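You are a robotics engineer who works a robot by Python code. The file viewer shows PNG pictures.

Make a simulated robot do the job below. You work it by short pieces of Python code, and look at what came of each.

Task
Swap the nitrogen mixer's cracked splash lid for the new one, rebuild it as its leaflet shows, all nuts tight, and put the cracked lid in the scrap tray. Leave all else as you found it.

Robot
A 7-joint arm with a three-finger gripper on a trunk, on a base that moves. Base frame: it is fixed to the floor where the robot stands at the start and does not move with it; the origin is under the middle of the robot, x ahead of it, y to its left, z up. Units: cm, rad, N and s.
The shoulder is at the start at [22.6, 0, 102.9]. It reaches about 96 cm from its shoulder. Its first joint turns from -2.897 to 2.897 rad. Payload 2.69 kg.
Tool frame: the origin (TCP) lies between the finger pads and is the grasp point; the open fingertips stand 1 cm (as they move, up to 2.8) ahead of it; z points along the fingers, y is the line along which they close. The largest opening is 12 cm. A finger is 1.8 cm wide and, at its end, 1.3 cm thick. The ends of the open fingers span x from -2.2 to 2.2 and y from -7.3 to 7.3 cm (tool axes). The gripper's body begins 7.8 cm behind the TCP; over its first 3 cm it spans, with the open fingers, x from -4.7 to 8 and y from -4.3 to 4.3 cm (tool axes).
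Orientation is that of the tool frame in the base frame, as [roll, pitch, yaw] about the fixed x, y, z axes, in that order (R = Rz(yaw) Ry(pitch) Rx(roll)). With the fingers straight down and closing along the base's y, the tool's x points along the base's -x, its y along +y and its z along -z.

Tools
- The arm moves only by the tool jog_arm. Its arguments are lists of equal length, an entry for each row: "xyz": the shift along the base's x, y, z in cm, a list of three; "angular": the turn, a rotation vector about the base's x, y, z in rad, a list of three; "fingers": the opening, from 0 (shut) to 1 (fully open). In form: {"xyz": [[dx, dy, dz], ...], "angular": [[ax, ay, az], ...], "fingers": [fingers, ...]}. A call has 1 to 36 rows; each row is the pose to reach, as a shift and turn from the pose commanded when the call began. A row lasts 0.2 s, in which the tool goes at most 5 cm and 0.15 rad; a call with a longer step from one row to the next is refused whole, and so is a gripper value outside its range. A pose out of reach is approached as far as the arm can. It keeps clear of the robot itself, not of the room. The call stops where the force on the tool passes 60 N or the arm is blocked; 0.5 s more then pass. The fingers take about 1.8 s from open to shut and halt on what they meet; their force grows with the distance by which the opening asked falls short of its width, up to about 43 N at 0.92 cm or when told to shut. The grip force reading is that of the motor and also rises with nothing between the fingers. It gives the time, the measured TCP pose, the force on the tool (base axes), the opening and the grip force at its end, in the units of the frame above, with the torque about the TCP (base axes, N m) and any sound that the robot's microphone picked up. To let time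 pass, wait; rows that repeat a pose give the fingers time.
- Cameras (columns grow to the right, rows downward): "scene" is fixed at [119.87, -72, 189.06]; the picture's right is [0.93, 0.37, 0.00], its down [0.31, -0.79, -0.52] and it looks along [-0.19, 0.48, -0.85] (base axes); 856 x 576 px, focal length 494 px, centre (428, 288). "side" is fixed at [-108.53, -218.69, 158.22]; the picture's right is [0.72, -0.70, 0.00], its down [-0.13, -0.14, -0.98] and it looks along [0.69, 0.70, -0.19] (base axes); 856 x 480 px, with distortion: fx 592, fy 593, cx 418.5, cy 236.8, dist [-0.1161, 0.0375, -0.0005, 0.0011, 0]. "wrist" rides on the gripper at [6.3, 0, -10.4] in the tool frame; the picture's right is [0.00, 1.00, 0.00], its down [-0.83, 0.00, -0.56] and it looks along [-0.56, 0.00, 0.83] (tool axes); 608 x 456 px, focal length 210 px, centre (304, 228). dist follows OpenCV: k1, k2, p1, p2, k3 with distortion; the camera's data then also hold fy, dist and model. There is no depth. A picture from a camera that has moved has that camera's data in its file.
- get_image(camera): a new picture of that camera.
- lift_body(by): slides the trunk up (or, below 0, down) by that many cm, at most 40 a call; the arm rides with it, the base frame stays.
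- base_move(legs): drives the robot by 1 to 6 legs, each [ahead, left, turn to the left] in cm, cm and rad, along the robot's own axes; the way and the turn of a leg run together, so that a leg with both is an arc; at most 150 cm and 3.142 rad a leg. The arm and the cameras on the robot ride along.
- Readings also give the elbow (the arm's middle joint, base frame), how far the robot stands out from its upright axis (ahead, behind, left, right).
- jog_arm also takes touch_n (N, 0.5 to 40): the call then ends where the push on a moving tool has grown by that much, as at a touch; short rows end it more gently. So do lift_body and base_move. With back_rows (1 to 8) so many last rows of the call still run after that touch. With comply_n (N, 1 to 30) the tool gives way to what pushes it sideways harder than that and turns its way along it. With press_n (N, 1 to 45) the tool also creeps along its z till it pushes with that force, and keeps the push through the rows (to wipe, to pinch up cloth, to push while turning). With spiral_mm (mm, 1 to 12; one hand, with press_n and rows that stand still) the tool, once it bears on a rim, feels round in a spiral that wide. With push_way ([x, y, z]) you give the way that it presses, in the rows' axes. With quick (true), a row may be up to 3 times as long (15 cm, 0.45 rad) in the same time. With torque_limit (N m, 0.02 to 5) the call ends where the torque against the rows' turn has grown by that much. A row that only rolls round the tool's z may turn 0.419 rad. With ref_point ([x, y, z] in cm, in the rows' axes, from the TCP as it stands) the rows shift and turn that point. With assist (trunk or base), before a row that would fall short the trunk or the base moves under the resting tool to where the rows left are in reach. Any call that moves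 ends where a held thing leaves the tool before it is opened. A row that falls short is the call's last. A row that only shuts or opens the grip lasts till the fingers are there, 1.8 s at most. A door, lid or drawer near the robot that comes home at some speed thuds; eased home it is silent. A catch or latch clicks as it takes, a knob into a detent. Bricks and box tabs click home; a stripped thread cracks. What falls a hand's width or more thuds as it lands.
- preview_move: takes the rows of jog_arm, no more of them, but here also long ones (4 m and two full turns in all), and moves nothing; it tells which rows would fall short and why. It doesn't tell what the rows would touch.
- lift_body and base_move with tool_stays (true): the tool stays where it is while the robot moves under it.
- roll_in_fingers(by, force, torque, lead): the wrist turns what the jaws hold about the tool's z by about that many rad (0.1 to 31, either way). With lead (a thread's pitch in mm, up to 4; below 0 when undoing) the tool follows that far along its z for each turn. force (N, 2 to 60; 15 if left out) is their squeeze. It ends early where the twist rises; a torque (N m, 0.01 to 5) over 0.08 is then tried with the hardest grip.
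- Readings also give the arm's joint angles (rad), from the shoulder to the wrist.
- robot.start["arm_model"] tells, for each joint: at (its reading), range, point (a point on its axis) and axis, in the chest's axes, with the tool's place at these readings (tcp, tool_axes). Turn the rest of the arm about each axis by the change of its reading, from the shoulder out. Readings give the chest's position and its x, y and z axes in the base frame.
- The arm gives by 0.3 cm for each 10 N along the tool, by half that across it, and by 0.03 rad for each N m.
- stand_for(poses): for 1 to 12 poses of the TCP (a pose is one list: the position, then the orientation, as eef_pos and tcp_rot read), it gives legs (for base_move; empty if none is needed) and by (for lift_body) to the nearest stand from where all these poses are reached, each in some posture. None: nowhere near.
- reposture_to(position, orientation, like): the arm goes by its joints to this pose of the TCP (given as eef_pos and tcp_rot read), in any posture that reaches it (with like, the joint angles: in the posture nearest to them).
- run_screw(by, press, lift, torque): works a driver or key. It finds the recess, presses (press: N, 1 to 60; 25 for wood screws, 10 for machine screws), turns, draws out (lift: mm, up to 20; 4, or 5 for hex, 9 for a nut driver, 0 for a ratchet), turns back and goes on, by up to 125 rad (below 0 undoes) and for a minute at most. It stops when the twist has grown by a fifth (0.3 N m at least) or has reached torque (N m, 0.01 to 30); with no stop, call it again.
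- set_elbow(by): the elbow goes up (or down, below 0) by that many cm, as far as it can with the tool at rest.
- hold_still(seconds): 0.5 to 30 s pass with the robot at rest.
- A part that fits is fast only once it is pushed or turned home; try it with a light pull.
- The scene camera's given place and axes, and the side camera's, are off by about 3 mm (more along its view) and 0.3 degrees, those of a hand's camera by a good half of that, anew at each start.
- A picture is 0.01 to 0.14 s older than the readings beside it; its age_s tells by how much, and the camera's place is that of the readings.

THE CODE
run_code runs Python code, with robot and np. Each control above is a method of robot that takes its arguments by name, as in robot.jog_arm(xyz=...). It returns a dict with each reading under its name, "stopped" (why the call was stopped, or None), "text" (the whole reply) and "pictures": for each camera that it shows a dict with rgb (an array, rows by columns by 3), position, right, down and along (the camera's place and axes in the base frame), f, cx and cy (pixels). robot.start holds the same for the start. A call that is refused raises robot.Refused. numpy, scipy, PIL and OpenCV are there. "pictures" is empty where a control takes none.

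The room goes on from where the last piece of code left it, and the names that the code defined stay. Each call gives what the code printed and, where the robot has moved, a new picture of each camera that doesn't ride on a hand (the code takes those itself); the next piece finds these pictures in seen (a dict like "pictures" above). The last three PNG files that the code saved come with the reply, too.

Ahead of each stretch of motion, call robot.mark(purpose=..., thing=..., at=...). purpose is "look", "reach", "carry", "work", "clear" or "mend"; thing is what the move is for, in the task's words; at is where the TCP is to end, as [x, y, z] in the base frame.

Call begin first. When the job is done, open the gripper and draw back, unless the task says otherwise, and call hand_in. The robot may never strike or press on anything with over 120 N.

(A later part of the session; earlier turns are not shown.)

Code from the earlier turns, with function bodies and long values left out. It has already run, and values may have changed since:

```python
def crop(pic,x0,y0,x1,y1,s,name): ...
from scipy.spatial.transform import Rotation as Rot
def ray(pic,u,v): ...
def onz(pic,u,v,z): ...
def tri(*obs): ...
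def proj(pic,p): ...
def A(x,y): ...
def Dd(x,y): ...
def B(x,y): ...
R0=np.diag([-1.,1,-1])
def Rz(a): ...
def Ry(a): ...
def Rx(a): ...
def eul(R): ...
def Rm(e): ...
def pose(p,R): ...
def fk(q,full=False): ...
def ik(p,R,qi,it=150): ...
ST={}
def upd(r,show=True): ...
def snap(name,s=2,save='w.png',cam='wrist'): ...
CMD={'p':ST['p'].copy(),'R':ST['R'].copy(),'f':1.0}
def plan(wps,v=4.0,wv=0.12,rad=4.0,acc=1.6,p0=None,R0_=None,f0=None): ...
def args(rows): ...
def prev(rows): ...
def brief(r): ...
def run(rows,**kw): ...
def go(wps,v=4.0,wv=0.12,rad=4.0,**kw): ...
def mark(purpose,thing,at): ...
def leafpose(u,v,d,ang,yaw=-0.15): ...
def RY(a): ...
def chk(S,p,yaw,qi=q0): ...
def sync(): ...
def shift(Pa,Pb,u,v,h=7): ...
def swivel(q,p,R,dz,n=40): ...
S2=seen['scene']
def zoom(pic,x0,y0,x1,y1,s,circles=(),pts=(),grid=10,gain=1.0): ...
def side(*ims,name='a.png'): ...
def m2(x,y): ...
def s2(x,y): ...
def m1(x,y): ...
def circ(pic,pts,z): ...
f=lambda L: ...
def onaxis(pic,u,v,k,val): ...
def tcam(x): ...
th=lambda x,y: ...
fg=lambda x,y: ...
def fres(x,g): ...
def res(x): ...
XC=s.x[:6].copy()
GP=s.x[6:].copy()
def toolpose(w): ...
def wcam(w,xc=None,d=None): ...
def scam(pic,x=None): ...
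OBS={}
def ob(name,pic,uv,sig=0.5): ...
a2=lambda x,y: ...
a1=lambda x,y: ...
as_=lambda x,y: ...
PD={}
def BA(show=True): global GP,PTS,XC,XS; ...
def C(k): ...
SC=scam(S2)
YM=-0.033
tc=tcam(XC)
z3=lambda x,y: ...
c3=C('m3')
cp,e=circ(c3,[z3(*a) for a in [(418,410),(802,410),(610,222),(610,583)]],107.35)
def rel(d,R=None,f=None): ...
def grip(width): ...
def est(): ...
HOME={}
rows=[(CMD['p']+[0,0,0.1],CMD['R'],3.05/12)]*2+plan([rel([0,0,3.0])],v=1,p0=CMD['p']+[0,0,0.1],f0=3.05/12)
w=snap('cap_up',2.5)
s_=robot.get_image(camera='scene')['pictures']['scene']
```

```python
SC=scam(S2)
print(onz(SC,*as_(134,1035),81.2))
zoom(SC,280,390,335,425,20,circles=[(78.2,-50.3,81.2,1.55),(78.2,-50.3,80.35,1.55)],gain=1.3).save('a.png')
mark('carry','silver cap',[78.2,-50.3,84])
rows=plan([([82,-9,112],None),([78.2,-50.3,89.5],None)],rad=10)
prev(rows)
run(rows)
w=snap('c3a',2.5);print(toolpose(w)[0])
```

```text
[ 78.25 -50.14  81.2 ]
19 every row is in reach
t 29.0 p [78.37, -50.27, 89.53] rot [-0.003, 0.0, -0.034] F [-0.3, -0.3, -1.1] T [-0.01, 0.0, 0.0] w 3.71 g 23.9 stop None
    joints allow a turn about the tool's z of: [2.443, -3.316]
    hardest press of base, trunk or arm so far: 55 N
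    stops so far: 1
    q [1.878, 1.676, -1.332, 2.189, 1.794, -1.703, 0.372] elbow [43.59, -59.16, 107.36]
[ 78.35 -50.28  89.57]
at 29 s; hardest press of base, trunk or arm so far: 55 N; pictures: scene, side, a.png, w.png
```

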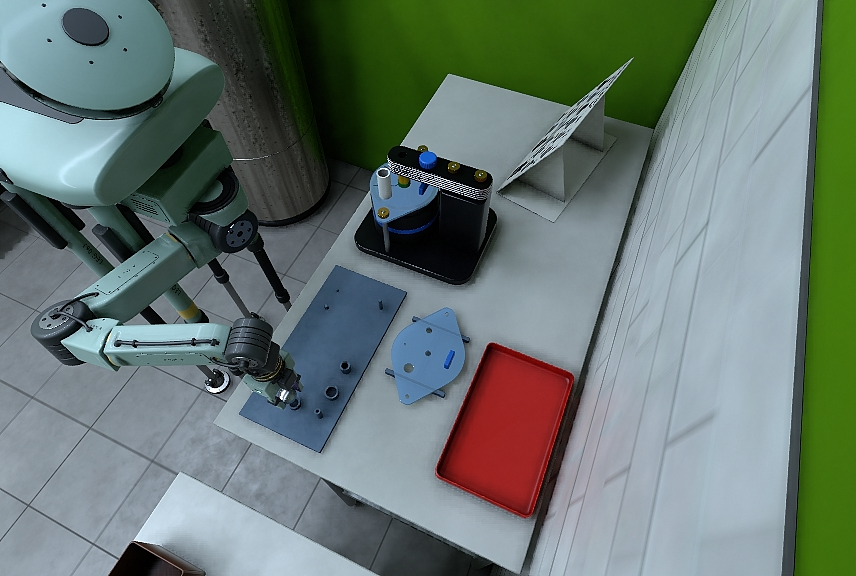

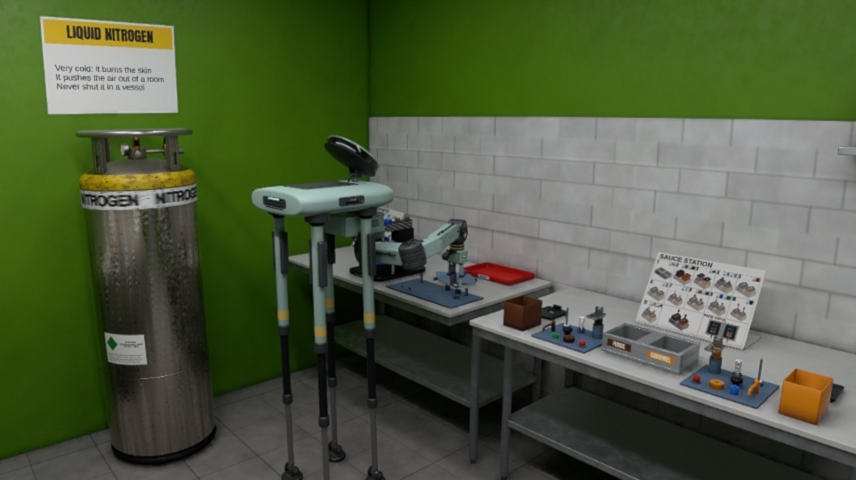

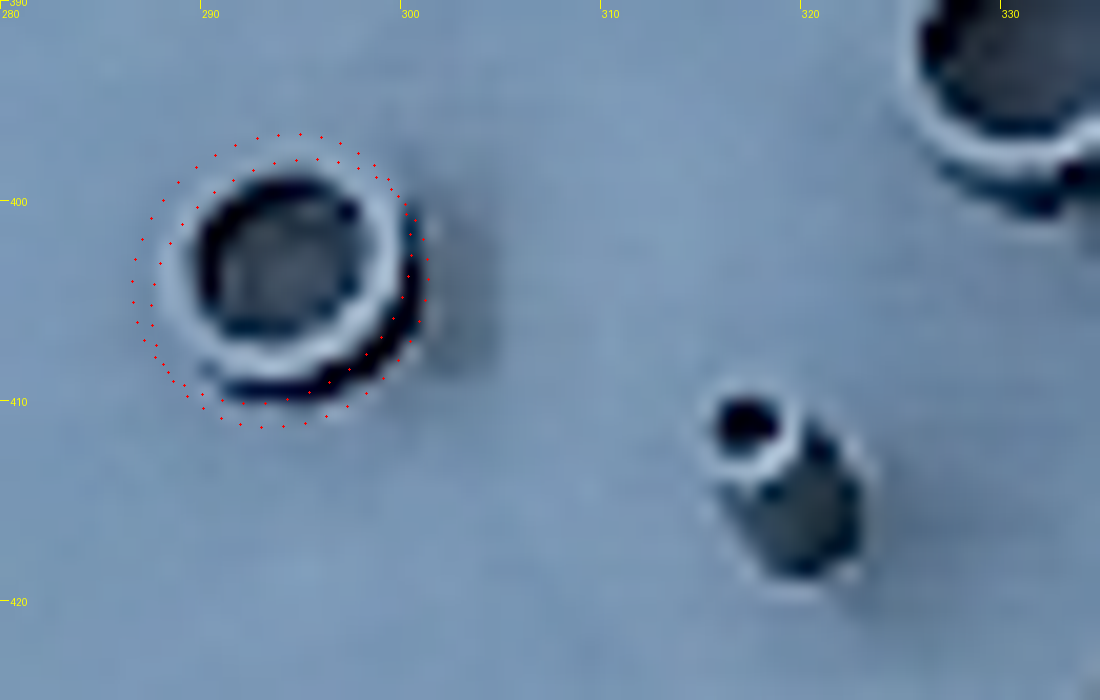

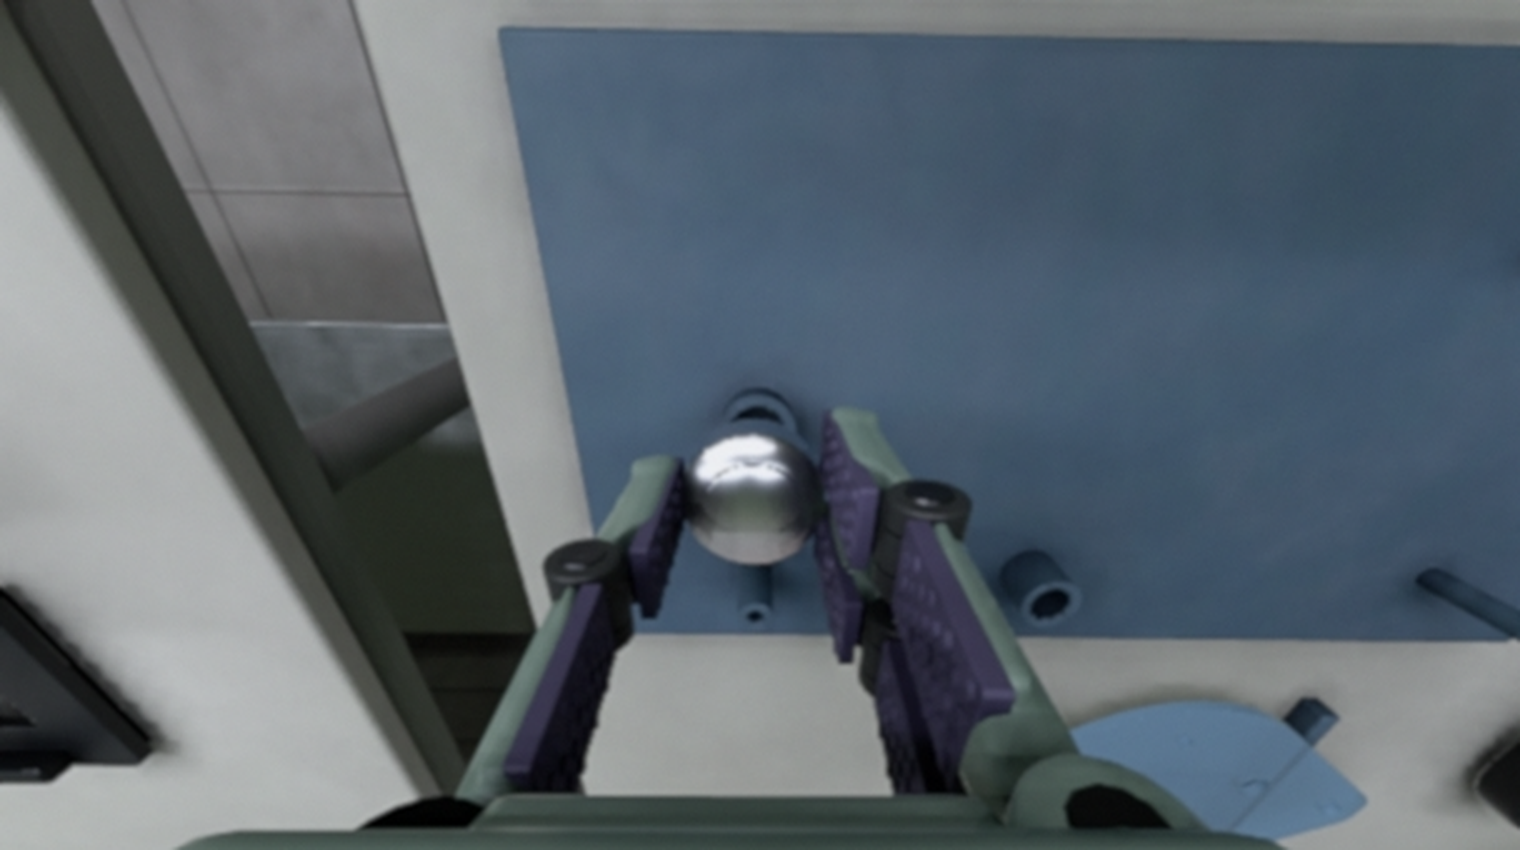

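```python
c=C('c3a')
side(zoom(c,275,140,335,260,8,circles=[(78.25,-50.14,81.2,1.4),(78.25,-50.14,81.2,1.0)],pts=[PTS['c4']],gain=1.8),zoom(c,385,205,450,260,10,pts=[PTS['c1']],gain=1.8),name='a.png')
side(zoom(c,185,0,225,30,12,gain=1.3),zoom(c,550,215,608,270,12,gain=1.5),name='b.png')
```

```text
at 29 s; hardest press of base, trunk or arm so far: 55 N; pictures: a.png, b.png
```

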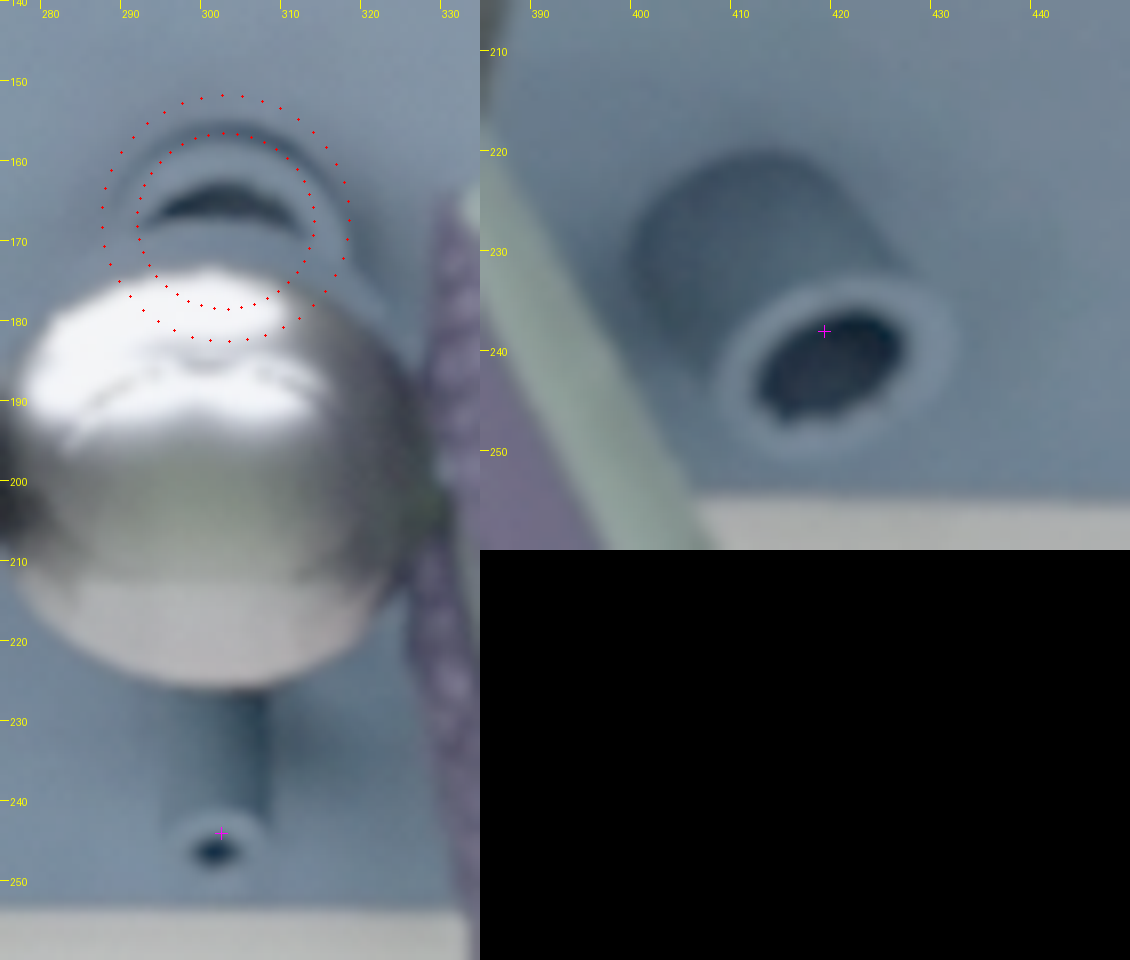

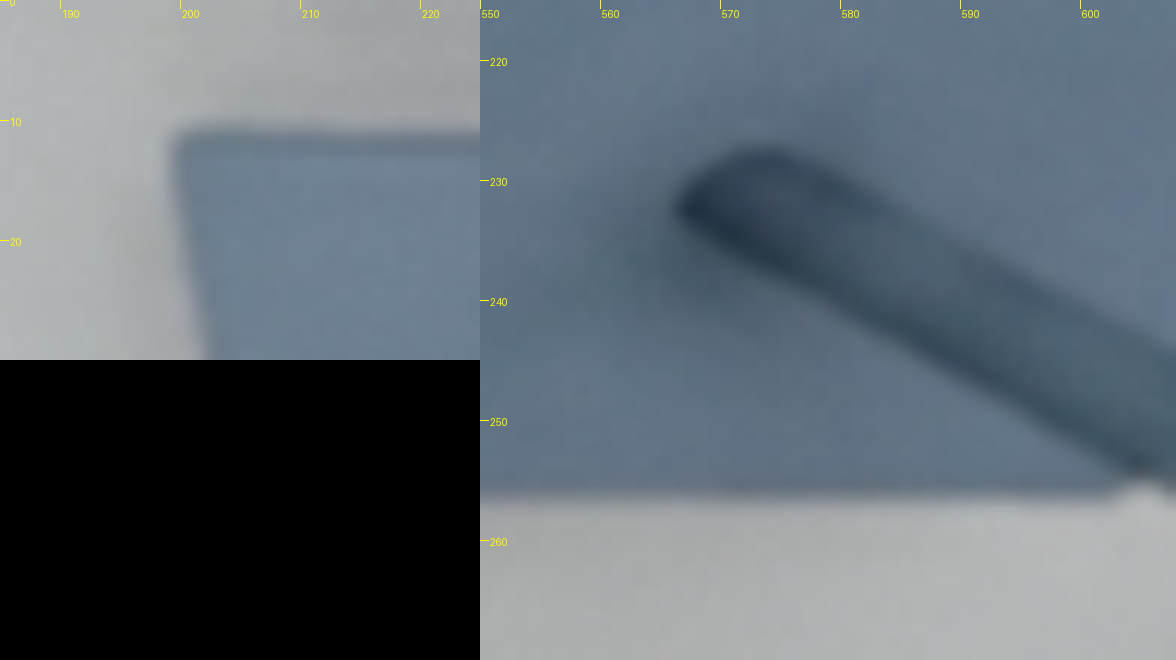

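```python
ob('c1','c3a',(420.0,241.8));ob('c4','c3a',(301.9,246.5));ob('mc4','c3a',(199.2,12.2));ob('mc4','S',B(46,819)[1:],0.7)
ob('c3','S',(294.0,402.8));ob('c3','c3a',(302.6,174.3),0.8)
BA()
c=C('c3a');print(c['tcp'],CMD['p'],PD)
p=PTS['c3']
zoom(c,275,140,335,200,14,circles=[(*p,1.45),(*p,1.05),(p[0],p[1],80.35,1.45)],gain=1.8).save('a.png')
```

```text
XC [-0.1864, 0.1349, -0.0027, -0.001, 0.0003, -0.0088] XS [0.0327, -0.0312, 0.2139, -0.0008, 0.0045, 0.0018] cost 13.62022986523543
tube [ 79.02   1.39 104.4 ] [('m2', 0.0), ('S', 0.0)]
nutC [81.4  -4.93 98.43] [('m2', 0.0), ('S', 0.1)]
nutD [82.18 18.08 98.24] [('m2', 0.2), ('S', 0.3), ('m1', 0.1)]
nutA [ 94.8    6.15 108.  ] [('m2', 0.1), ('S', 0.1)]
knob [ 88.38   6.36 108.19] [('m2', 0.1), ('S', 0.2)]
cap [ 81.83   6.57 107.34] [('m2', 0.1), ('S', 0.2)]
probe [75.8   6.7  98.52] [('m2', 0.2), ('m1', 0.4)]
crack [74.66 10.16 96.94] [('m2', 0.1), ('m1', 0.1)]
crack2 [74.85  3.04 96.91] [('m2', 0.0), ('S', 0.0)]
funnel [ 79.68  12.17 100.97] [('m2', 0.3), ('m1', 0.6)]
mc1 [ 69.59 -12.97  80.55] [('m2', 0.1), ('m1', 0.3), ('S', 0.5)]
mc2 [ 90.34 -13.8   80.54] [('m2', 0.2), ('S', 0.3)]
mc3 [ 88.65 -57.52  80.58] [('m2', 0.1), ('S', 0.2)]
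p1 [ 73.77 -20.05  80.82] [('m2', 0.1), ('m1', 0.1), ('S', 0.3)]
c1 [ 85.48 -38.49  83.01] [('m2', 0.3), ('m1', 0.3), ('S', 0.1), ('c3a', 0.3)]
c2 [ 85.22 -44.99  82.14] [('m2', 0.0), ('m1', 0.0), ('S', 0.0)]
c4 [ 85.09 -50.45  83.93] [('m2', 0.4), ('S', 0.4), ('c3a', 0.1)]
p3 [ 86.2  -20.46  84.24] [('m2', 0.1), ('S', 0.1)]
mc4 [ 67.9  -56.72  80.59] [('c3a', 0.0), ('S', 0.1)]
c3 [ 78.56 -50.23  81.9 ] [('S', 0.2), ('c3a', 0.2)]
[ 78.32 -50.28  89.54] [ 78.2 -50.3  89.5] {'m1': array([ 0.09,  0.01,  0.03, -0.  , -0.  ,  0.  ]), 'm2': array([-0.03, -0.02, -0.01,  0.  ,  0.  ,  0.  ]), 'c3a': array([-0.03,  0.01, -0.03, -0.  ,  0.  ,  0.  ])}
at 29 s; hardest press of base, trunk or arm so far: 55 N; pictures: a.png
```

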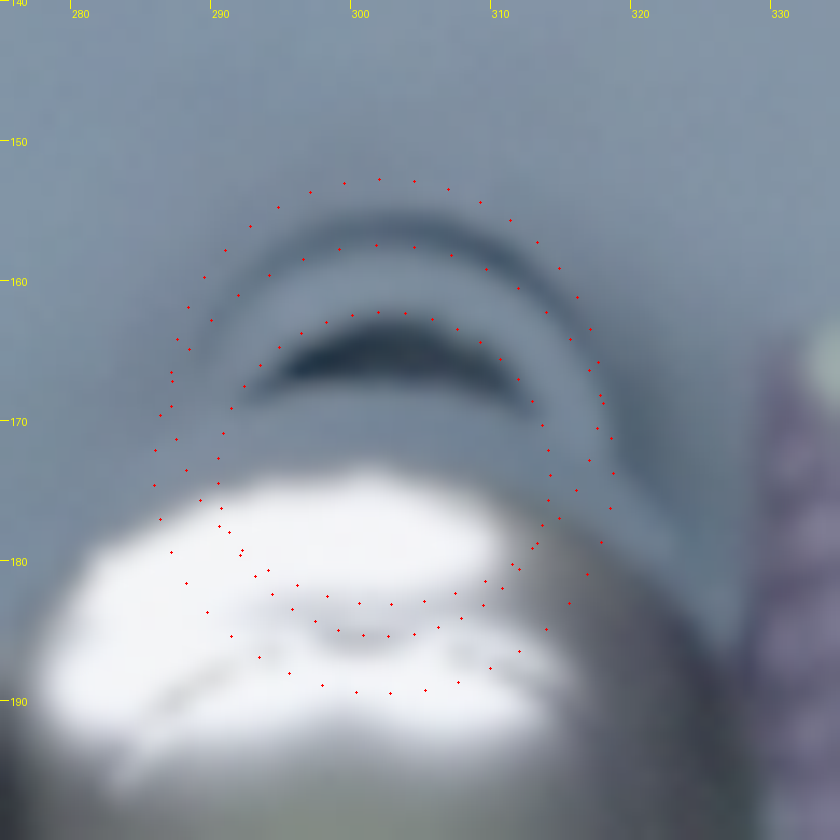

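```python
OBS['c3']=OBS['c3'][:1]
OFF=C('c3a')['tcp']-CMD['p']
def to(p,R=None,f=None): return (np.array(p,float)-OFF,R,f)
mark('carry','silver cap',[78.58,-50.2,84.3])
go([to([78.58,-50.2,87]),to([78.58,-50.2,85.8])],v=2.5,rad=1)
r=go([to([78.58,-50.2,83.9])],v=0.35,touch_n=4)
w=snap('c3b',2.5);print(toolpose(w)[0])
```

```text
t 30.2 p [78.62, -50.39, 85.71] rot [-0.003, -0.002, -0.034] F [0.0, 0.0, -1.1] T [-0.03, -0.02, 0.0] w 3.71 g 23.1 stop None
    joints allow a turn about the tool's z of: [2.618, -3.316]
    hardest press of base, trunk or arm so far: 55 N
    stops so far: 1
    q [1.876, 1.634, -1.417, 2.21, 1.71, -1.655, 0.377] elbow [43.66, -59.01, 105.72]
t 31.9 p [78.59, -50.26, 84.78] rot [-0.003, 0.0, -0.034] F [-0.3, -0.4, 0.2] T [0.0, 0.0, 0.02] w 3.71 g 23.8 stop stopped in row 6: the force on the tool changed by as much as was asked; the commanded pose now lies on the row's line, as far along as the tool got
    joints allow a turn about the tool's z of: [2.618, -3.316]
    hardest press of base, trunk or arm so far: 55 N
    stops so far: 1
    stopped in row 6: the force on the tool changed by as much as was asked; the commanded pose now lies on the row's line, as far along as the tool got
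    q [1.878, 1.62, -1.436, 2.217, 1.689, -1.648, 0.38] elbow [43.63, -59.23, 105.14]
[ 78.56 -50.21  84.75]
at 32 s; hardest press of base, trunk or arm so far: 55 N; pictures: scene, side, w.png
```

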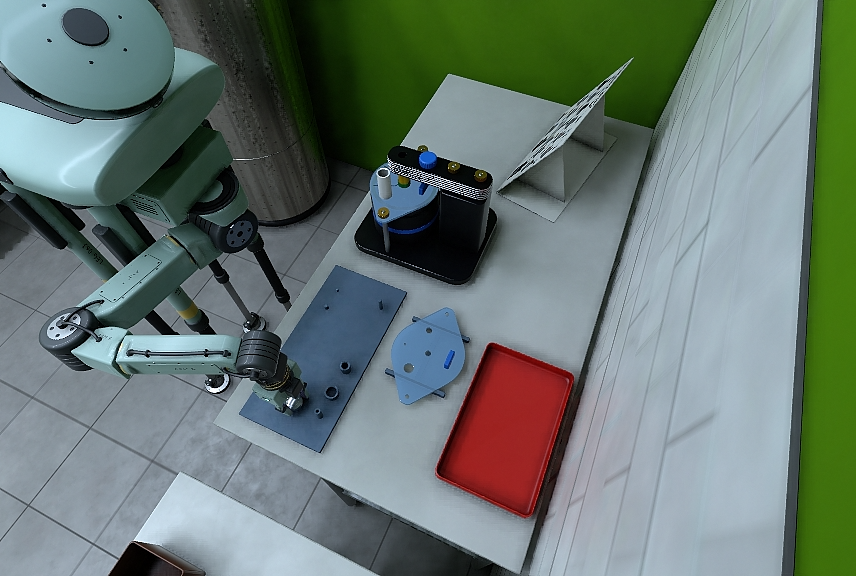

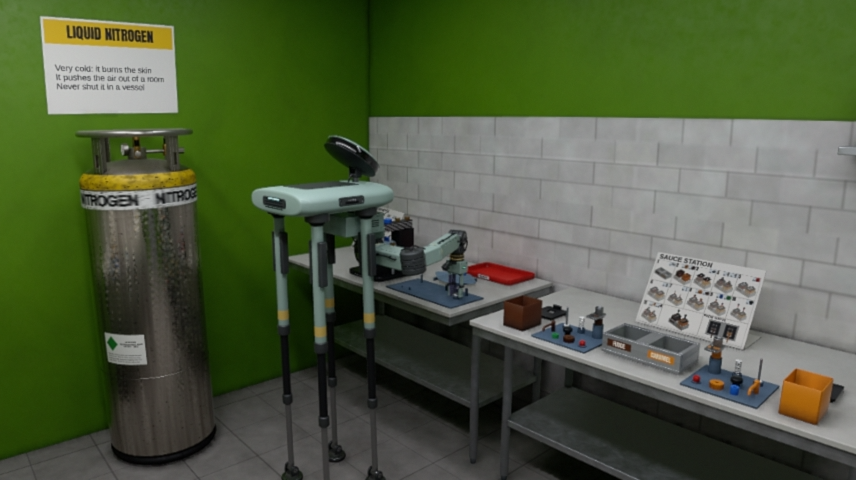

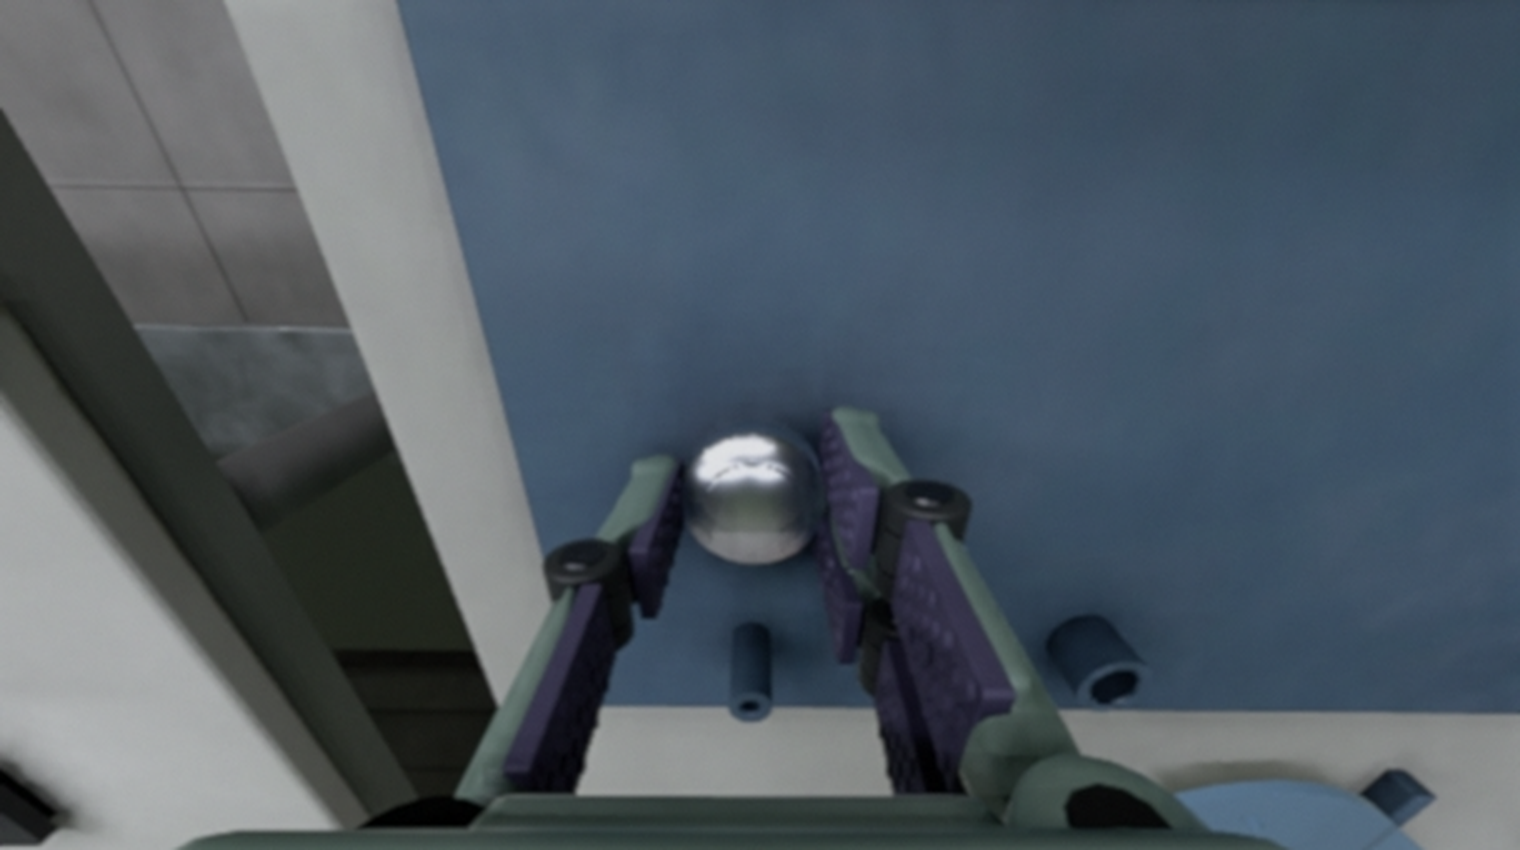

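```python
def run(rows,quiet=False,**kw):
    global OFF
    while rows:
        part,rows=rows[:36],rows[36:]
        start=CMD['p'].copy()
        r=upd(robot.jog_arm(**args(part),**kw),False)
        CMD['f']=part[-1][2]
        w=snap('_',save=None);pm,Rm_=toolpose(w);ST['pm']=pm;ST['Rm']=Rm_
        if r['stopped'] and "row's line" in r['stopped']:
            poly=[start]+[a[0] for a in part];best=None
            for a,b in zip(poly[:-1],poly[1:]):
                d=b-a;t=np.clip((pm-OFF-a)@d/max(d@d,1e-9),0,1);q=a+t*d;e=np.linalg.norm(pm-OFF-q)
                if best is None or e<best[0]: best=(e,q)
            CMD['p']=best[1];CMD['R']=part[-1][1].copy() if np.allclose(part[0][1],part[-1][1],atol=1e-3) else Rm_;break
        if r['stopped'] or 'press_n' in kw or 'comply_n' in kw or np.linalg.norm(pm-OFF-part[-1][0])>1.0:
            CMD['p']=pm-OFF;CMD['R']=Rm_;print('   (cmd re-synced)');break
        CMD['p']=part[-1][0].copy();CMD['R']=part[-1][1].copy()
        if np.linalg.norm(r['wrist_force'])<2.5:
            a=0.35 if np.linalg.norm(CMD['p']-start)<8 else 0.7
            OFF=(1-a)*OFF+a*(pm-CMD['p'])
    if not quiet: brief(r)
    return r
def brief(r):
    print('t',r['time'],'p',ST.get('pm',ST['p']),'off',OFF,'rot',np.round(Rot.from_matrix(ST['R']@R0.T).as_rotvec(),3).tolist(),'F',r['wrist_force'],'T',r['torque'],'w',r['width'],'g',r['gripper_force'],'elb',np.round(r['elbow']),'q7',r['joint angles'][6])
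    known=('time','eef_pos','tcp_rot','wrist_force','torque:','width','gripper_force','joint angles','elbow','trunk travel','robot x','stands out','chest','joints allow','hardest press of base, trunk or arm so far: 55','stops so far')
    for l in r['text'].split('\n'):
        if not l.startswith(known): print('   ',l)
CMD['p']=np.array([78.58,-50.2,84.75])-OFF;CMD['R']=RY(YM)
PARK={'cap':np.array([78.58,-50.21,84.75])}
ob('c4','c3b',(749/2.5,705/2.5));ob('c1','c3b',(1114/2.5,686/2.5))
mark('clear','silver cap',[78.6,-50.2,88])
grip(5.6)
mark('reach','blue knob',[88.38,6.33,109.55])
rows=plan([rel([0,0,7]),to([86,-11,112.3]),to([88.38,6.33,112.3])],rad=8)
prev(rows);run(rows)
w=snap('knob_a',2.5)
zoom(C('knob_a'),215,80,395,290,6,circles=[(88.38,6.33,108.19,2.07),(88.38,6.33,106.65,2.07),(81.83,6.53,106.65,0.9),(94.8,6.15,108,1.47)],gain=1.8).save('a.png')
```

```text
t 32.6 p [ 78.56 -50.19  84.74] off [0.12 0.03 0.04] rot [-0.001, 0.0, -0.034] F [-0.4, -0.2, 0.1] T [-0.02, 0.01, -0.02] w 5.62 g 0.1 elb [ 44. -59. 105.] q7 0.38
    mean force: [0.18, -0.05, -0.28]
20 every row is in reach
t 37.1 p [ 88.35   6.12 112.22] off [ 0.09 -0.12 -0.01] rot [-0.003, 0.0, -0.034] F [0.3, 1.0, -0.2] T [-0.02, 0.01, 0.01] w 5.62 g 0.1 elb [ 82. -26. 122.] q7 1.489
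at 37 s; hardest press of base, trunk or arm so far: 55 N; pictures: scene, side, w.png, a.png
```

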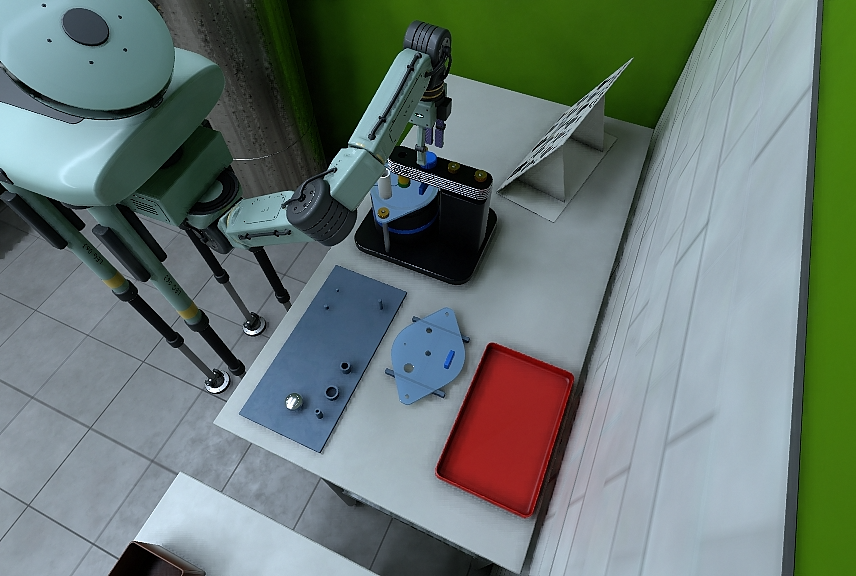

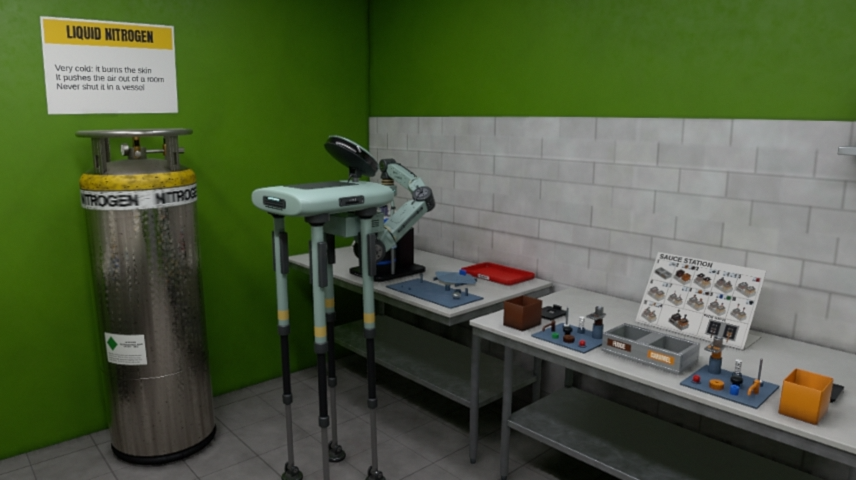

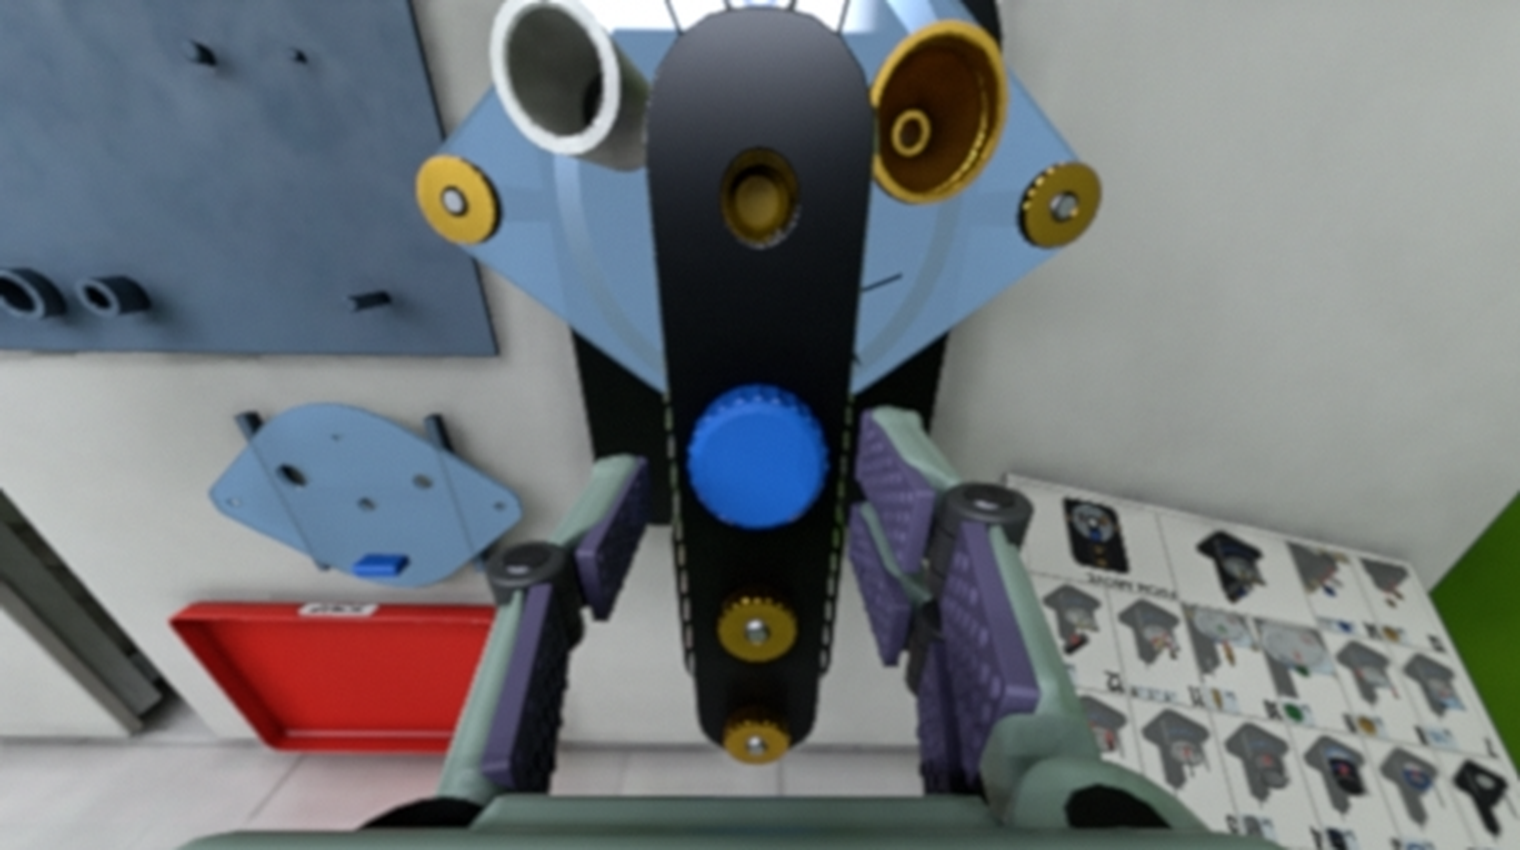

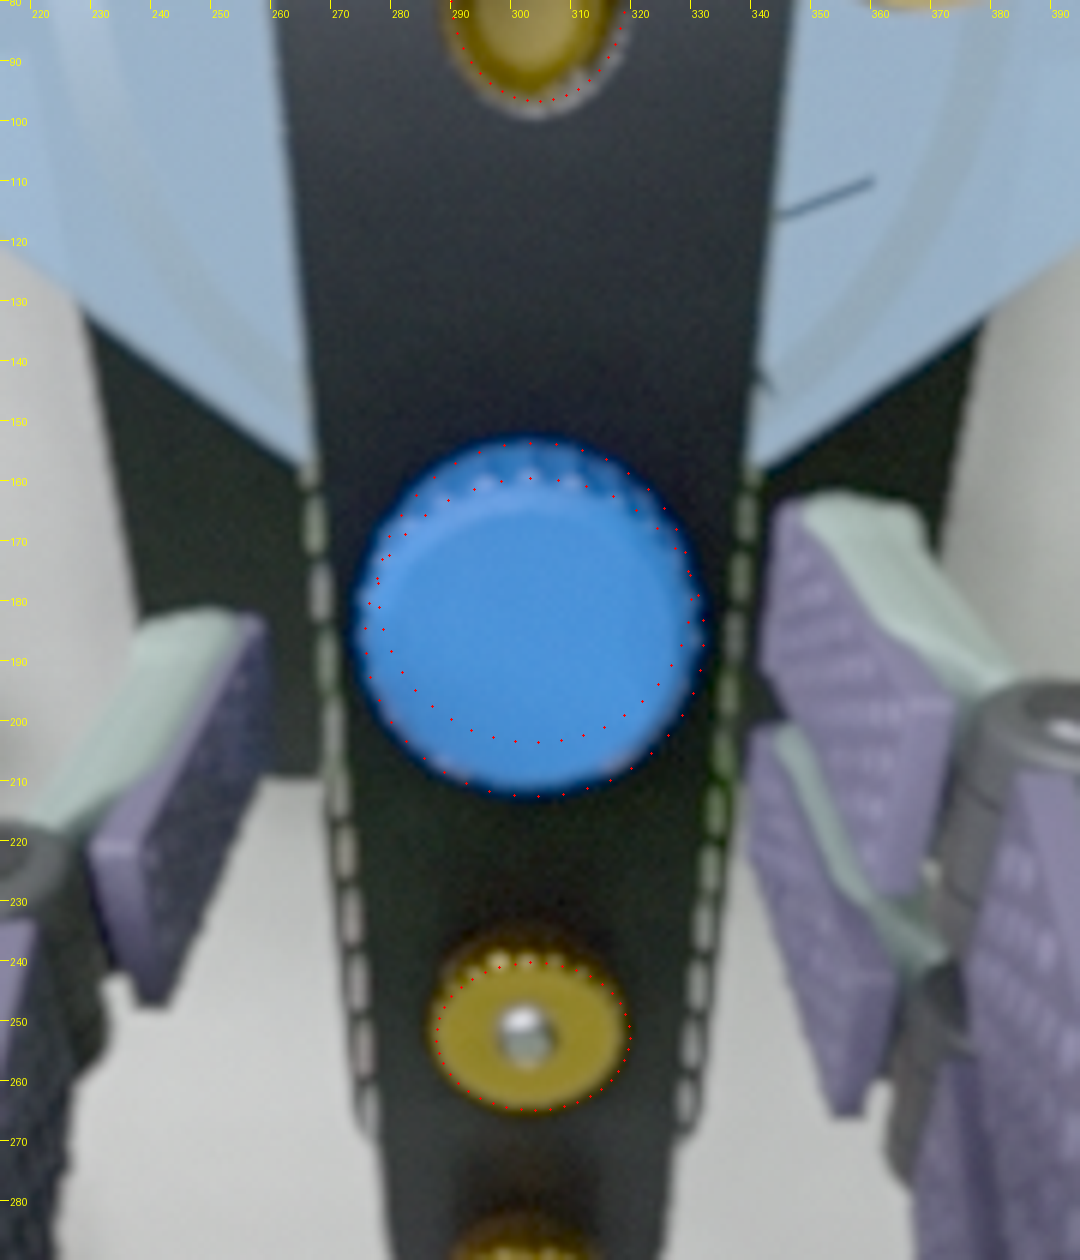

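```python
mark('reach','blue knob',[88.38,6.3,109.6])
go([to([88.38,6.3,109.6],None,5.2/12)],v=2)
grip(3.25)
w=snap('knob_g',2.5);HOME['knob']=(ST['pm'].copy(),CMD['p']+OFF)
if 3.6<ST['w']<4.3:
    mark('work','blue knob',ST['pm']+[0,0,3])
    go([rel([0,0,3])],v=1,touch_n=30)
    w=snap('knob_up',2.5,'a.png')
```

```text
t 38.2 p [ 88.39   6.36 109.59] off [ 0.1  -0.1  -0.02] rot [-0.005, -0.002, -0.034] F [0.1, 0.9, 0.4] T [-0.02, 0.03, -0.02] w 5.17 g 0.1 elb [ 82. -27. 121.] q7 1.513
t 39.4 p [ 88.39   6.28 109.57] off [ 0.1  -0.1  -0.02] rot [-0.006, 0.001, -0.036] F [-1.5, -3.4, -0.7] T [-0.2, -0.02, -0.01] w 3.88 g 24.8 elb [ 82. -27. 121.] q7 1.513
    mean force: [-0.72, -2.29, -0.06]
t 41.2 p [ 88.33   6.33 112.64] off [ 0.08 -0.09 -0.  ] rot [0.002, 0.003, -0.034] F [0.5, 0.8, -0.6] T [-0.06, 0.0, -0.03] w 3.88 g 24.5 elb [ 81. -27. 123.] q7 1.487
    heard: pop
at 41 s; hardest press of base, trunk or arm so far: 55 N; pictures: scene, side, w.png, a.png
```

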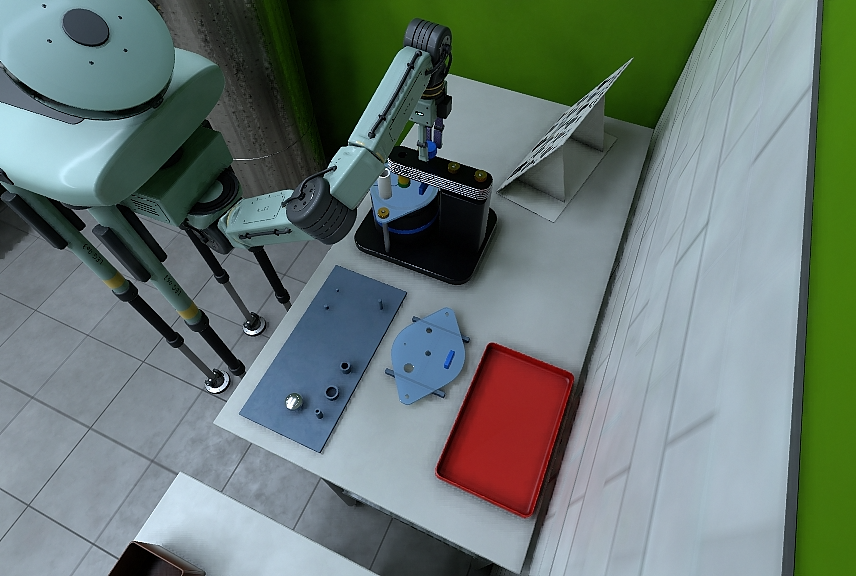

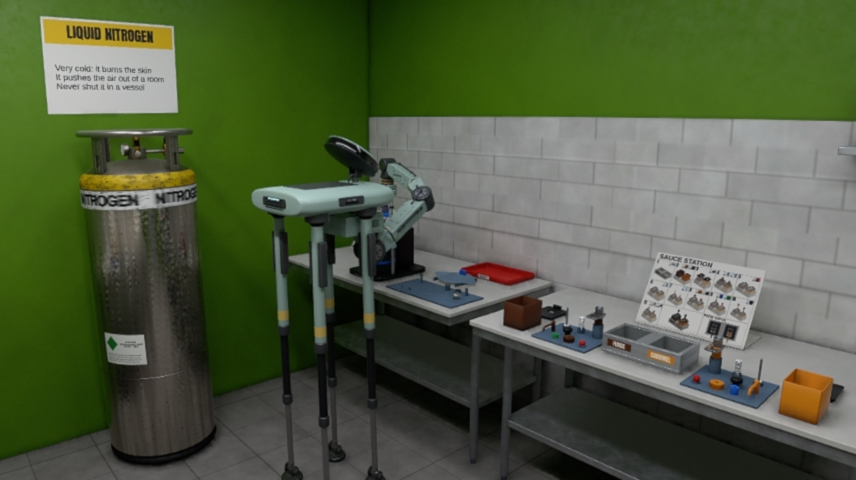

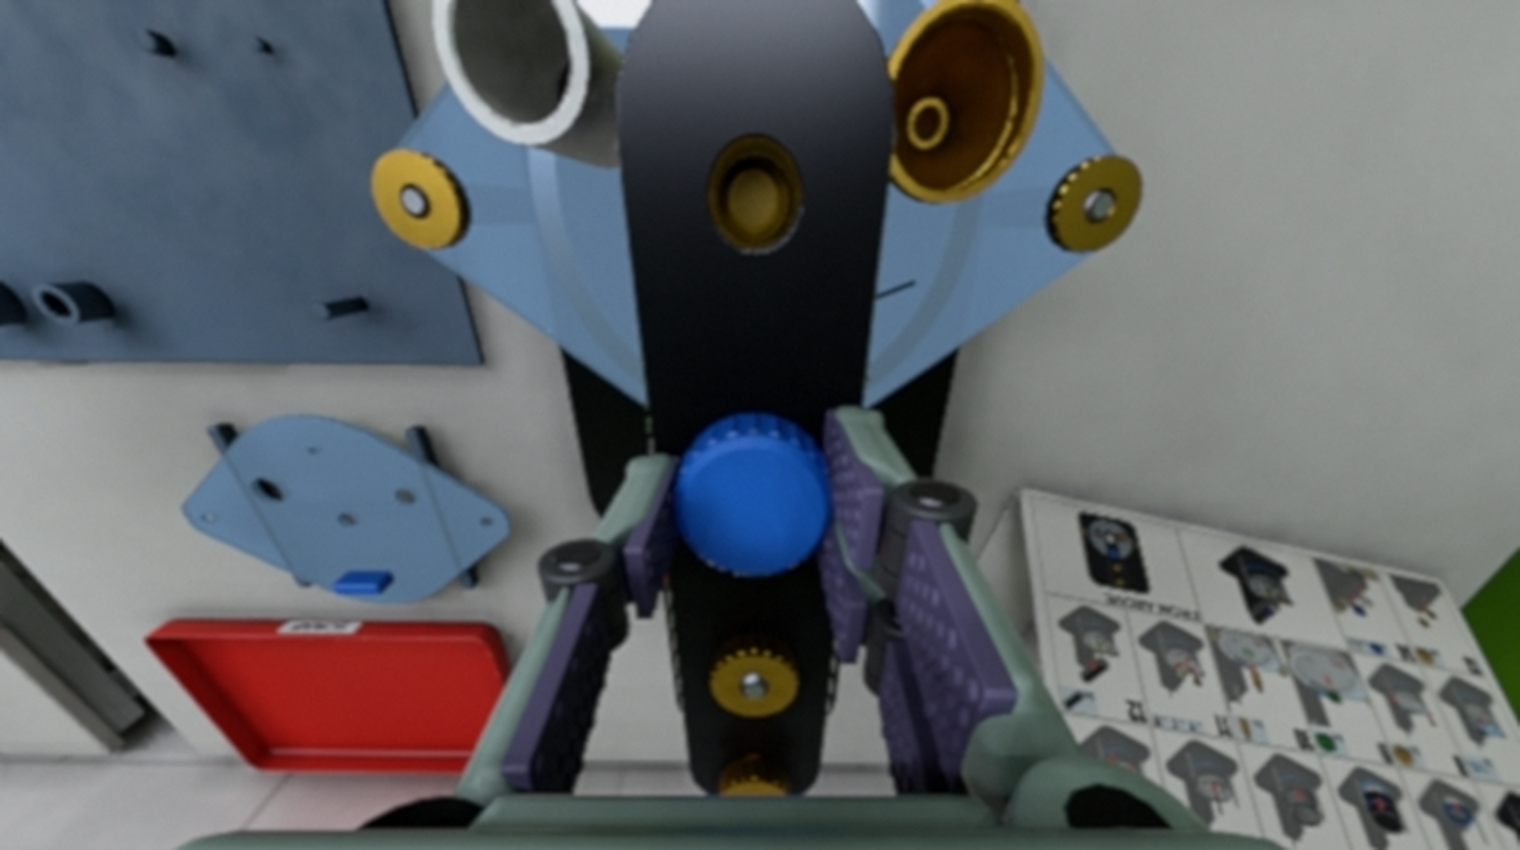

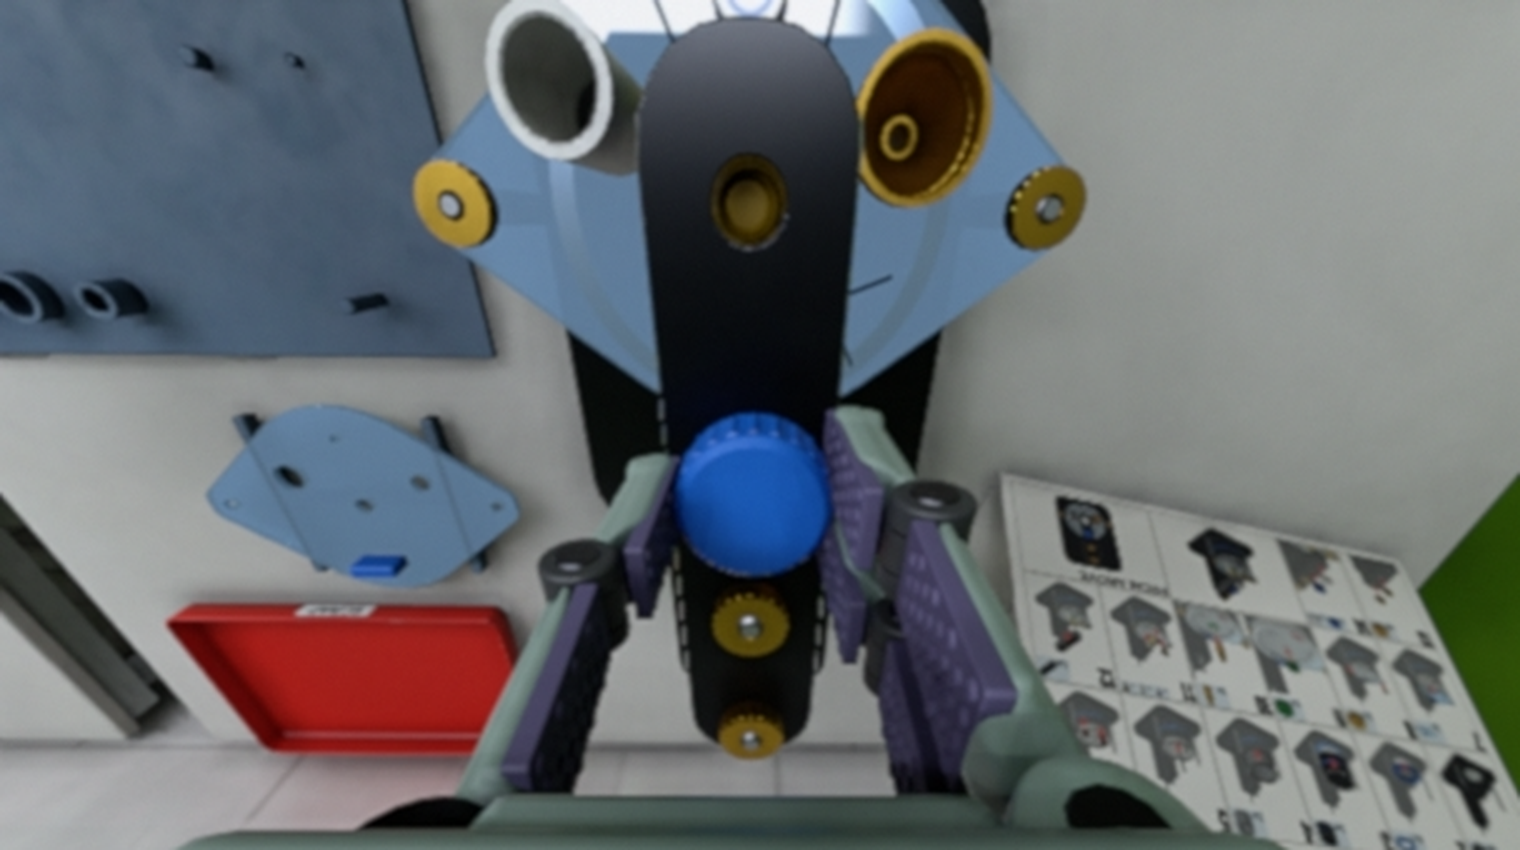

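```python
def touchdown(xy,z,tn=3,v=0.35):
    return go([to([xy[0],xy[1],z])],v=v,touch_n=tn)
xy=[80.5,-38.0]
mark('carry','blue knob',[*xy,83.5])
rows=plan([to([87,-9,112]),to([*xy,91]),to([*xy,84.7])],rad=8);prev(rows);run(rows)
touchdown(xy,83.0)
PARK['knob']=CMD['p']+OFF
w=snap('knob_p',2.5)
```

```text
17 every row is in reach
t 44.9 p [ 80.54 -37.92  84.68] off [ 0.11 -0.04 -0.02] rot [0.002, 0.001, -0.034] F [-0.3, 0.5, 0.3] T [-0.02, 0.0, 0.01] w 3.88 g 24.5 elb [ 52. -60. 106.] q7 0.78
t 46.5 p [ 80.56 -38.01  83.74] off [ 0.11 -0.04 -0.02] rot [0.002, 0.003, -0.034] F [-0.1, 0.3, 0.7] T [0.01, 0.02, 0.0] w 3.88 g 24.7 elb [ 52. -60. 105.] q7 0.78
    stopped in row 6: the force on the tool changed by as much as was asked; the commanded pose now lies on the row's line, as far along as the tool got
at 47 s; hardest press of base, trunk or arm so far: 55 N; pictures: scene, side, w.png
```

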